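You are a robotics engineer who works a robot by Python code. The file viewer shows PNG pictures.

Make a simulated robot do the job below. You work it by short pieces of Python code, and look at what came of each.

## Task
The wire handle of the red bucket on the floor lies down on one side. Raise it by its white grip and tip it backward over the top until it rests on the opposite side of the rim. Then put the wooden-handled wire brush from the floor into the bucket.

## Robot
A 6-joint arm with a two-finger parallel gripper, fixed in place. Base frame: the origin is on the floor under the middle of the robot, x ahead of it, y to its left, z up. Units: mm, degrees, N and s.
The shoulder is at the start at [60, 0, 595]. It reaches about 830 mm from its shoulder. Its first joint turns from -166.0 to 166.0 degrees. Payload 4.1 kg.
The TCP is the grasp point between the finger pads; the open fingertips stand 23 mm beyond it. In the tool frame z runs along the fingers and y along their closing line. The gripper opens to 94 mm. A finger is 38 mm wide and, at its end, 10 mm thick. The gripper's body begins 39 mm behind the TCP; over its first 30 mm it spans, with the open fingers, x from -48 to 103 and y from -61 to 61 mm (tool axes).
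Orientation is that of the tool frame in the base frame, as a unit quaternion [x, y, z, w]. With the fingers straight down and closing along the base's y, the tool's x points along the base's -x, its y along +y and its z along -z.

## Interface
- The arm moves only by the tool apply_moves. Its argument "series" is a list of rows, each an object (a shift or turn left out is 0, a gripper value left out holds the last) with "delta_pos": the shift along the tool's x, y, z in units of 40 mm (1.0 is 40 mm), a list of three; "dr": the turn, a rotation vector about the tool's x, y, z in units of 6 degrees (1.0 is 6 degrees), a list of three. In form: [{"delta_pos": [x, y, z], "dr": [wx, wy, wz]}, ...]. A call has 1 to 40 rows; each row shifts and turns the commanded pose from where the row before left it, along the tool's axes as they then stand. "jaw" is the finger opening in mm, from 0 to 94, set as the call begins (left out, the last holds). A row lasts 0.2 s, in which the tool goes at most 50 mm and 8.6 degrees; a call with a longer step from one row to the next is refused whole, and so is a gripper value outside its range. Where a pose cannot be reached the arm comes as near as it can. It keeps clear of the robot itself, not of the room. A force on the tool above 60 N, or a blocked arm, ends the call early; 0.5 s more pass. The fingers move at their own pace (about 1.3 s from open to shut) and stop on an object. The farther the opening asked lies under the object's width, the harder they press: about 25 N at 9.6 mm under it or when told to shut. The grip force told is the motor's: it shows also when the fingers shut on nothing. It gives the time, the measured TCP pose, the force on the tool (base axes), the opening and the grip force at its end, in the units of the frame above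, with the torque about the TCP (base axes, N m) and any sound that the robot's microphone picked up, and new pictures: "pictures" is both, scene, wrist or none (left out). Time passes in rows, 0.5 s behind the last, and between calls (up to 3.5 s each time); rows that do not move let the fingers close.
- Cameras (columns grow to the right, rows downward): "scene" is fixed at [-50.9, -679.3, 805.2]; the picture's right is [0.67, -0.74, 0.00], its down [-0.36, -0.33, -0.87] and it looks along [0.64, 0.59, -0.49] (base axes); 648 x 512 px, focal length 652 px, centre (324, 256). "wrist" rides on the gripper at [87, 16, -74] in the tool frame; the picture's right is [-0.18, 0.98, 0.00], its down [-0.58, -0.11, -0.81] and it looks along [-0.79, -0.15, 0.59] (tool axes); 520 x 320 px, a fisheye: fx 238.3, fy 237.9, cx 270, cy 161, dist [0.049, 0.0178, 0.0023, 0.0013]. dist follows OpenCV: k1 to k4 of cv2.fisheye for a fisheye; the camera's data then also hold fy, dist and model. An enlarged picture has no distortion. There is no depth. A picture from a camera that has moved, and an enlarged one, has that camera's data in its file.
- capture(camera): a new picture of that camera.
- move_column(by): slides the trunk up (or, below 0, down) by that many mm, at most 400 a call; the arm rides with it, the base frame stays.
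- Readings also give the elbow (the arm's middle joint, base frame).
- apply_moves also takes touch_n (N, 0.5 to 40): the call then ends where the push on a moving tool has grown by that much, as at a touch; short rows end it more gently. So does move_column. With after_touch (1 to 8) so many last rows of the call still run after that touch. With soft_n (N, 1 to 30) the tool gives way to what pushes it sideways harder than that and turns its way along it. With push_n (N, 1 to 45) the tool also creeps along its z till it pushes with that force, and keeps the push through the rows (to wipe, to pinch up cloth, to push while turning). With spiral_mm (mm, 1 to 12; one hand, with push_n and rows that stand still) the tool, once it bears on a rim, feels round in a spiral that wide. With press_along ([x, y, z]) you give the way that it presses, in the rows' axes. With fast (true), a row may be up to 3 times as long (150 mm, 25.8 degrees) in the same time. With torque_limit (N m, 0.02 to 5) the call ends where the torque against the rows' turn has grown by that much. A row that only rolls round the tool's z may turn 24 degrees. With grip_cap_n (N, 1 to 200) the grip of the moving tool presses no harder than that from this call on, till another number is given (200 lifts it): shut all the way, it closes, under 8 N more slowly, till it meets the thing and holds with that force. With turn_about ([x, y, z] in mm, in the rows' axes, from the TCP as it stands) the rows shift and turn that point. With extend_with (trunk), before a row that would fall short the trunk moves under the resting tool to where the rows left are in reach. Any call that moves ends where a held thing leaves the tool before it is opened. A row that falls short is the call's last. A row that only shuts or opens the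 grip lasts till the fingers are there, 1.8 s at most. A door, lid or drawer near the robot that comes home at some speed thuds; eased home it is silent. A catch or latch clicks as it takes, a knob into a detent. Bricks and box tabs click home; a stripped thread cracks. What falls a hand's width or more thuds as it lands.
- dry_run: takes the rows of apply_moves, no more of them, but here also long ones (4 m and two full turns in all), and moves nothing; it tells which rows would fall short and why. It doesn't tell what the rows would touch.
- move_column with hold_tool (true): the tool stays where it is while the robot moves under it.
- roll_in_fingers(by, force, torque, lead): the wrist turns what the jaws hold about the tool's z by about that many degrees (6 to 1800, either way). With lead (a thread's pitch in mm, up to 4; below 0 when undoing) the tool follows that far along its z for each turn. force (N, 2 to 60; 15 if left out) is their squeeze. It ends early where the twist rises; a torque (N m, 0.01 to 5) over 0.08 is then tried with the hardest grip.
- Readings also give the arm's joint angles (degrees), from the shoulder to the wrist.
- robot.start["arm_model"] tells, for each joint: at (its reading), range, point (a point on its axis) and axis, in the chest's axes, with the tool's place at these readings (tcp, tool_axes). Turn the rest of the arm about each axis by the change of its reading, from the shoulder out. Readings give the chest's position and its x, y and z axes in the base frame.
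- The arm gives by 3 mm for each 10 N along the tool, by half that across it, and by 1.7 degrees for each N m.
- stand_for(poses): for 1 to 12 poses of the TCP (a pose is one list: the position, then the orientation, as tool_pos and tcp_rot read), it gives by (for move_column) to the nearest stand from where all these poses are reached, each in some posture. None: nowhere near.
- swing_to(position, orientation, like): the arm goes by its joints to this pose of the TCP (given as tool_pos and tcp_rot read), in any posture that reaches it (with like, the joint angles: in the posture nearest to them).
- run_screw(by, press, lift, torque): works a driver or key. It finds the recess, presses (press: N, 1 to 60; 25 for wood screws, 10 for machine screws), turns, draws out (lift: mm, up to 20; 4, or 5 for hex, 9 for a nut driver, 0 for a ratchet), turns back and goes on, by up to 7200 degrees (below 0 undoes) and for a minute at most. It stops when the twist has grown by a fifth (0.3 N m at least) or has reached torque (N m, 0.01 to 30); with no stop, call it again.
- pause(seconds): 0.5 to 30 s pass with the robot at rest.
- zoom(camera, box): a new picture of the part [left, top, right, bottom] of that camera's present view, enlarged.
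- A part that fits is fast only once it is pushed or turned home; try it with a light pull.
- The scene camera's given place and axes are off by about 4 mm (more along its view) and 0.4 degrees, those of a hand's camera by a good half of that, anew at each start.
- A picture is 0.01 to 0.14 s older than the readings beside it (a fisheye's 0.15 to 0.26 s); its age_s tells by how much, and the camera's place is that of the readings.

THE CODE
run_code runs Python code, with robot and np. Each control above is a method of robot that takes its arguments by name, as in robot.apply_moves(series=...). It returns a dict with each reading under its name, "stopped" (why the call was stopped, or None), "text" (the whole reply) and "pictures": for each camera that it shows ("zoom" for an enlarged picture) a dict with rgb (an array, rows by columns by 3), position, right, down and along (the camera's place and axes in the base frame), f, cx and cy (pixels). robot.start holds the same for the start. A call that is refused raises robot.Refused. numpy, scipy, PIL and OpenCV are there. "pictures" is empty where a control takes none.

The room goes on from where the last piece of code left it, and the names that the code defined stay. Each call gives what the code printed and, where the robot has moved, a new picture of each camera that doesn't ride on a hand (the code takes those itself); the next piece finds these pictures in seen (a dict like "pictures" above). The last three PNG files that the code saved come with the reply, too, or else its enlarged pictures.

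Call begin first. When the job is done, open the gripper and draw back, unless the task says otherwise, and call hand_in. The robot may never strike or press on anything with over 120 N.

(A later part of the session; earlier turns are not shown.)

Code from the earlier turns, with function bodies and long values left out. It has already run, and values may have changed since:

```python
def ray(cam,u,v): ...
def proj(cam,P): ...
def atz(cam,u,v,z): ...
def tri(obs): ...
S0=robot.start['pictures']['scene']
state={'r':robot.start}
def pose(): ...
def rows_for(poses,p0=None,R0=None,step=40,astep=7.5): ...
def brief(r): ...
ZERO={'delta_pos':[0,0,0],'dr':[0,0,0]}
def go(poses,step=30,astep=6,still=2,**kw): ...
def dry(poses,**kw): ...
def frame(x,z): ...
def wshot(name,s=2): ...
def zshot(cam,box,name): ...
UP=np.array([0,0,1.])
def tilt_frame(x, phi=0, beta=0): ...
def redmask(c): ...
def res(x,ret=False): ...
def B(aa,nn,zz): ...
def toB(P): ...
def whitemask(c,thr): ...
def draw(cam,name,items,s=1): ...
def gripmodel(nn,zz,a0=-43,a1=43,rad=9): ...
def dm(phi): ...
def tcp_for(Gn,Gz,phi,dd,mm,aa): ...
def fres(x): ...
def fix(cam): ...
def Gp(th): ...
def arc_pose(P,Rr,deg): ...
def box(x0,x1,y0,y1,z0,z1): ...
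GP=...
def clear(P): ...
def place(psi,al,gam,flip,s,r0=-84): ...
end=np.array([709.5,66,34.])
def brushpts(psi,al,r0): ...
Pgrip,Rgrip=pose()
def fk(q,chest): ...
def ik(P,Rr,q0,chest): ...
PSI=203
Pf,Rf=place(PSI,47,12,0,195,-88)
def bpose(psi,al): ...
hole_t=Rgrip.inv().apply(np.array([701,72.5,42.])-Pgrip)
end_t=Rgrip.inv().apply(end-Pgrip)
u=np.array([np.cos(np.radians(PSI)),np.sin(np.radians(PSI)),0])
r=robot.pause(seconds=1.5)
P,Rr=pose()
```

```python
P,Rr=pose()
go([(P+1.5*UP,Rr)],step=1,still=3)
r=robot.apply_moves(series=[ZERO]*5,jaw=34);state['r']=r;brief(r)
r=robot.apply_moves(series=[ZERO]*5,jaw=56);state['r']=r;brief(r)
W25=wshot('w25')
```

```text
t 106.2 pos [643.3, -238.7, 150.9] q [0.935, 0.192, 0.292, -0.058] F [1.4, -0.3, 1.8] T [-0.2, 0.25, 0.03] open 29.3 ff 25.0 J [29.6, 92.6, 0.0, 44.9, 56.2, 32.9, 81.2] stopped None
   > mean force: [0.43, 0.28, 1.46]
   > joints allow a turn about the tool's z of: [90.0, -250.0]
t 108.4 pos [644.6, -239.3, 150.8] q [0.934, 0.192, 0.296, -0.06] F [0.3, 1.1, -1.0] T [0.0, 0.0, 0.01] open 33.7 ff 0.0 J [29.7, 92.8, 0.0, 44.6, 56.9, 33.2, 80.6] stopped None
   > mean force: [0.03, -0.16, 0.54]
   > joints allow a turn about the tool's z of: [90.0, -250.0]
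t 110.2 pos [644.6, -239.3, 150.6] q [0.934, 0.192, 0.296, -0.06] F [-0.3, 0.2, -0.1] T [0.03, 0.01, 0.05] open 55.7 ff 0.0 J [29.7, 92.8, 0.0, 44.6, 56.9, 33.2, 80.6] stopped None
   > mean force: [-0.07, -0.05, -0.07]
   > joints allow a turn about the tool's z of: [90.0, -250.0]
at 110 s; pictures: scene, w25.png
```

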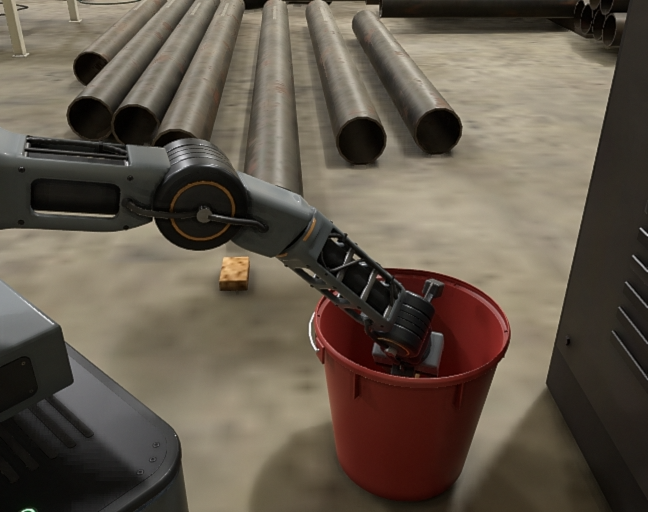

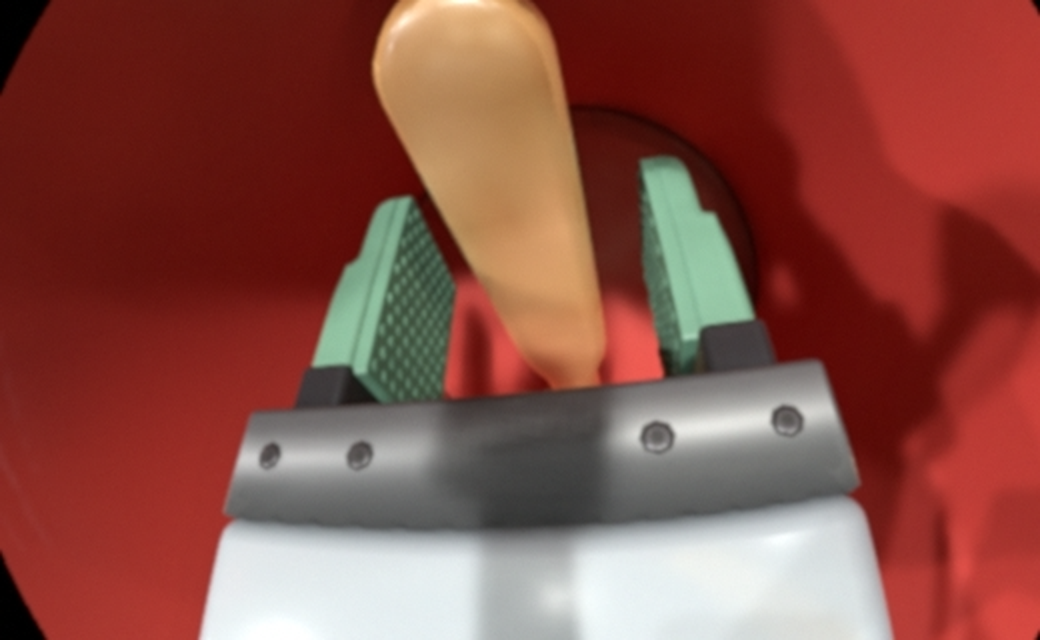

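```python
P,Rr=pose();zt=Rr.apply([0,0,1])
p1=P-40*zt+10*UP;p2=p1+130*UP
print([int(clear(p+Rr.apply(GP))) for p in (P,p1,p1+40*UP,p2)])
go([(p1,Rr),(p2,Rr)],step=7,still=2,touch_n=4)
P,Rr=pose()
go([(P+150*UP,Rr)],step=25,still=3,jaw=94)
W26=wshot('w26')
ZS26=zshot('scene',[290,240,550,512],'zs26')
```

```text
[16, 22, 38, 76]
t 117.8 pos [622.2, -248.6, 322.3] q [0.934, 0.192, 0.295, -0.061] F [-0.4, 0.4, -0.9] T [-0.01, 0.06, 0.01] open 55.7 ff 0.0 J [31.6, 61.6, 0.0, 74.9, 55.4, 34.8, 80.7] stopped None
   > mean force: [0.02, 0.01, -0.37]
   > joints allow a turn about the tool's z of: [90.0, -250.0]
t 119.7 pos [621.2, -247.9, 471.7] q [0.934, 0.192, 0.295, -0.061] F [0.6, 0.1, -0.3] T [0.0, 0.0, 0.0] open 93.5 ff 0.2 J [31.6, 44.8, 0.0, 77.4, 42.3, 44.3, 97.6] stopped None
   > mean force: [-0.1, -0.11, 0.63]
   > joints allow a turn about the tool's z of: [70.0, -270.0]
at 120 s; pictures: scene, w26.png, zs26.png
```

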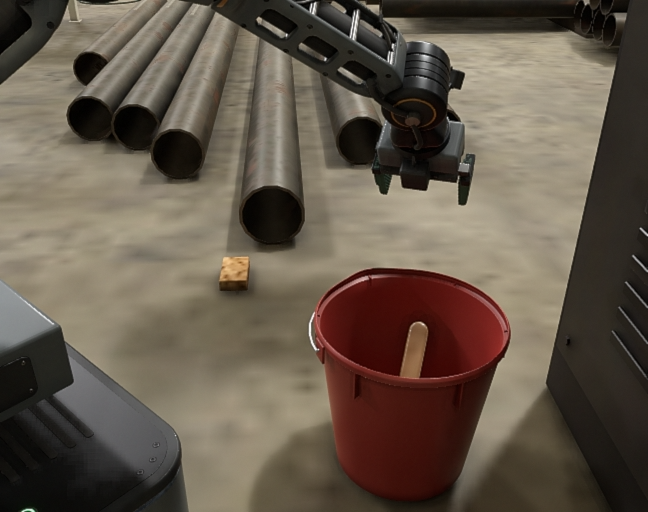

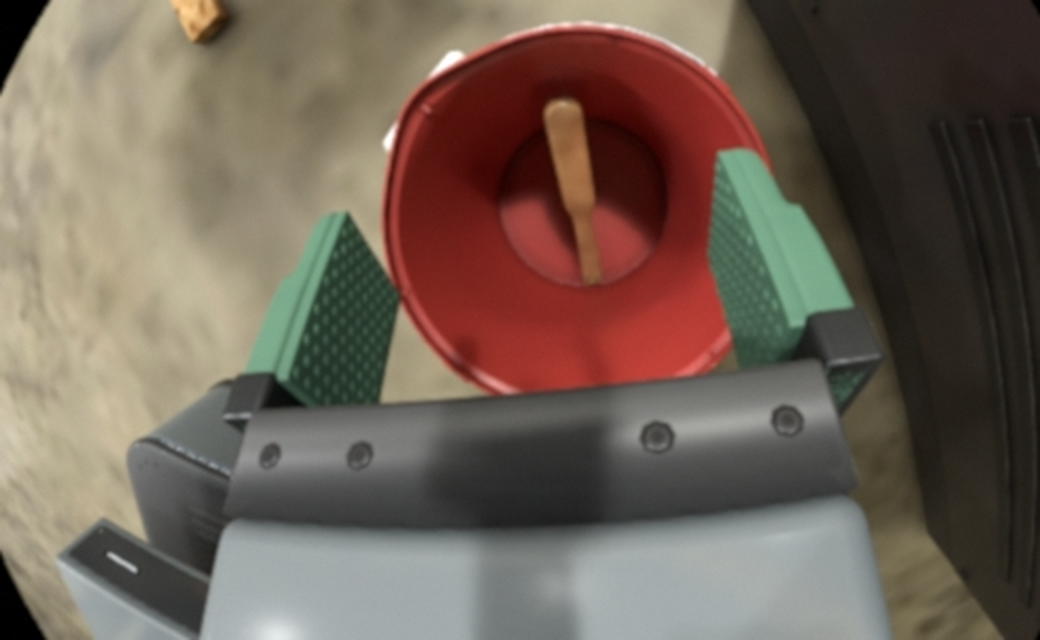

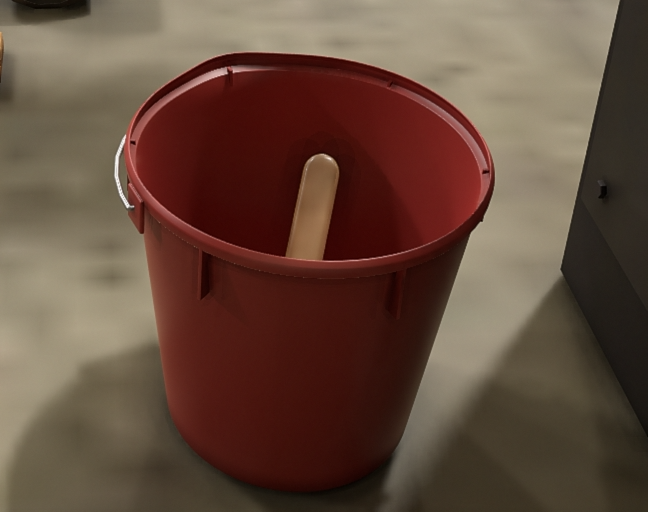

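```python
path=[(np.array([560,-100,500.]),frame([0,1,0],-UP)),(np.array([540,30,480.]),frame([-0.3,1,0],-UP))]
dry(path);go(path,step=25,astep=5,still=3)
robot.pause(seconds=2)
W27=wshot('w27')
ZW27=zshot('wrist',[170,0,370,190],'zw27')
```

```text
every row is in reach
t 124.6 pos [540.2, 30.1, 481.6] q [0.598, 0.802, 0.0, 0.001] F [-0.8, 0.6, 0.2] T [-0.01, -0.03, -0.01] open 93.5 ff 0.2 J [-3.5, 29.6, 0.0, 95.7, 0.0, 54.5, 77.0] stopped None
   > mean force: [0.03, 0.09, -0.02]
   > joints allow a turn about the tool's z of: [90.0, -250.0]
at 127 s; pictures: scene, w27.png, zw27.png
```

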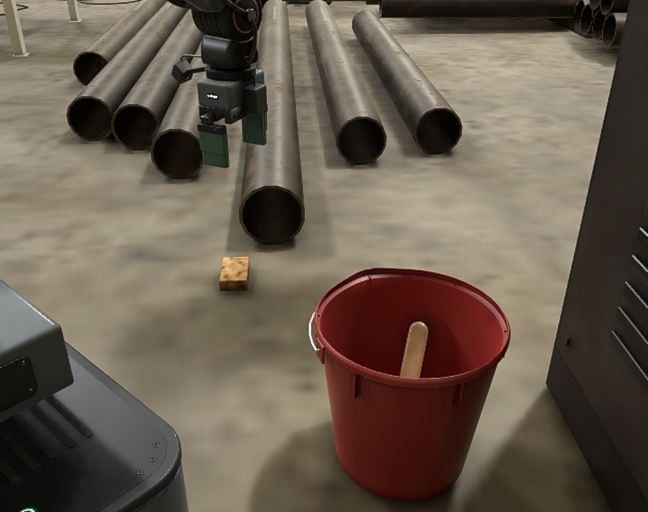

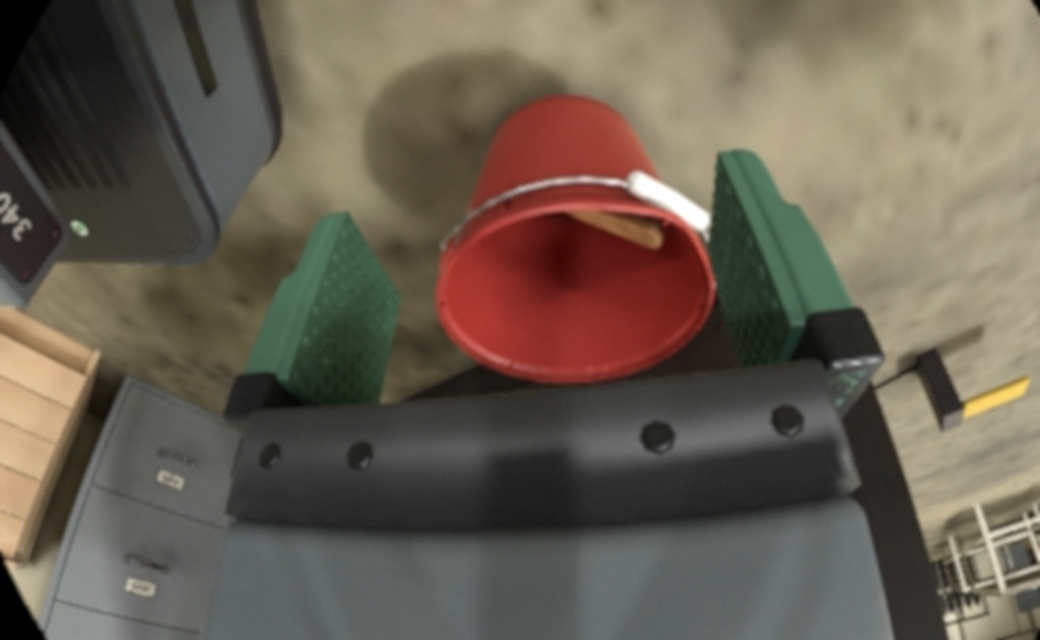

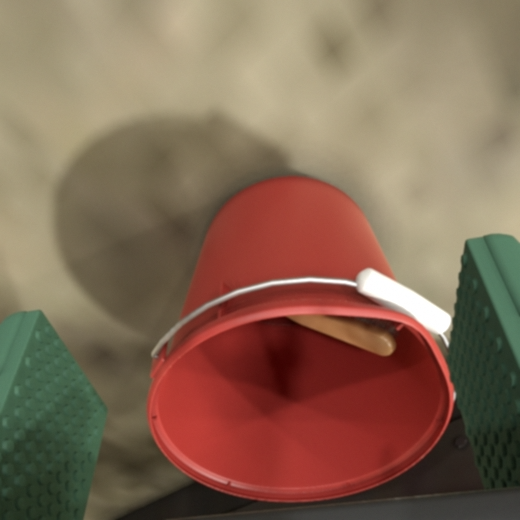

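Request:
hand_in()

```text
Handed in.
```

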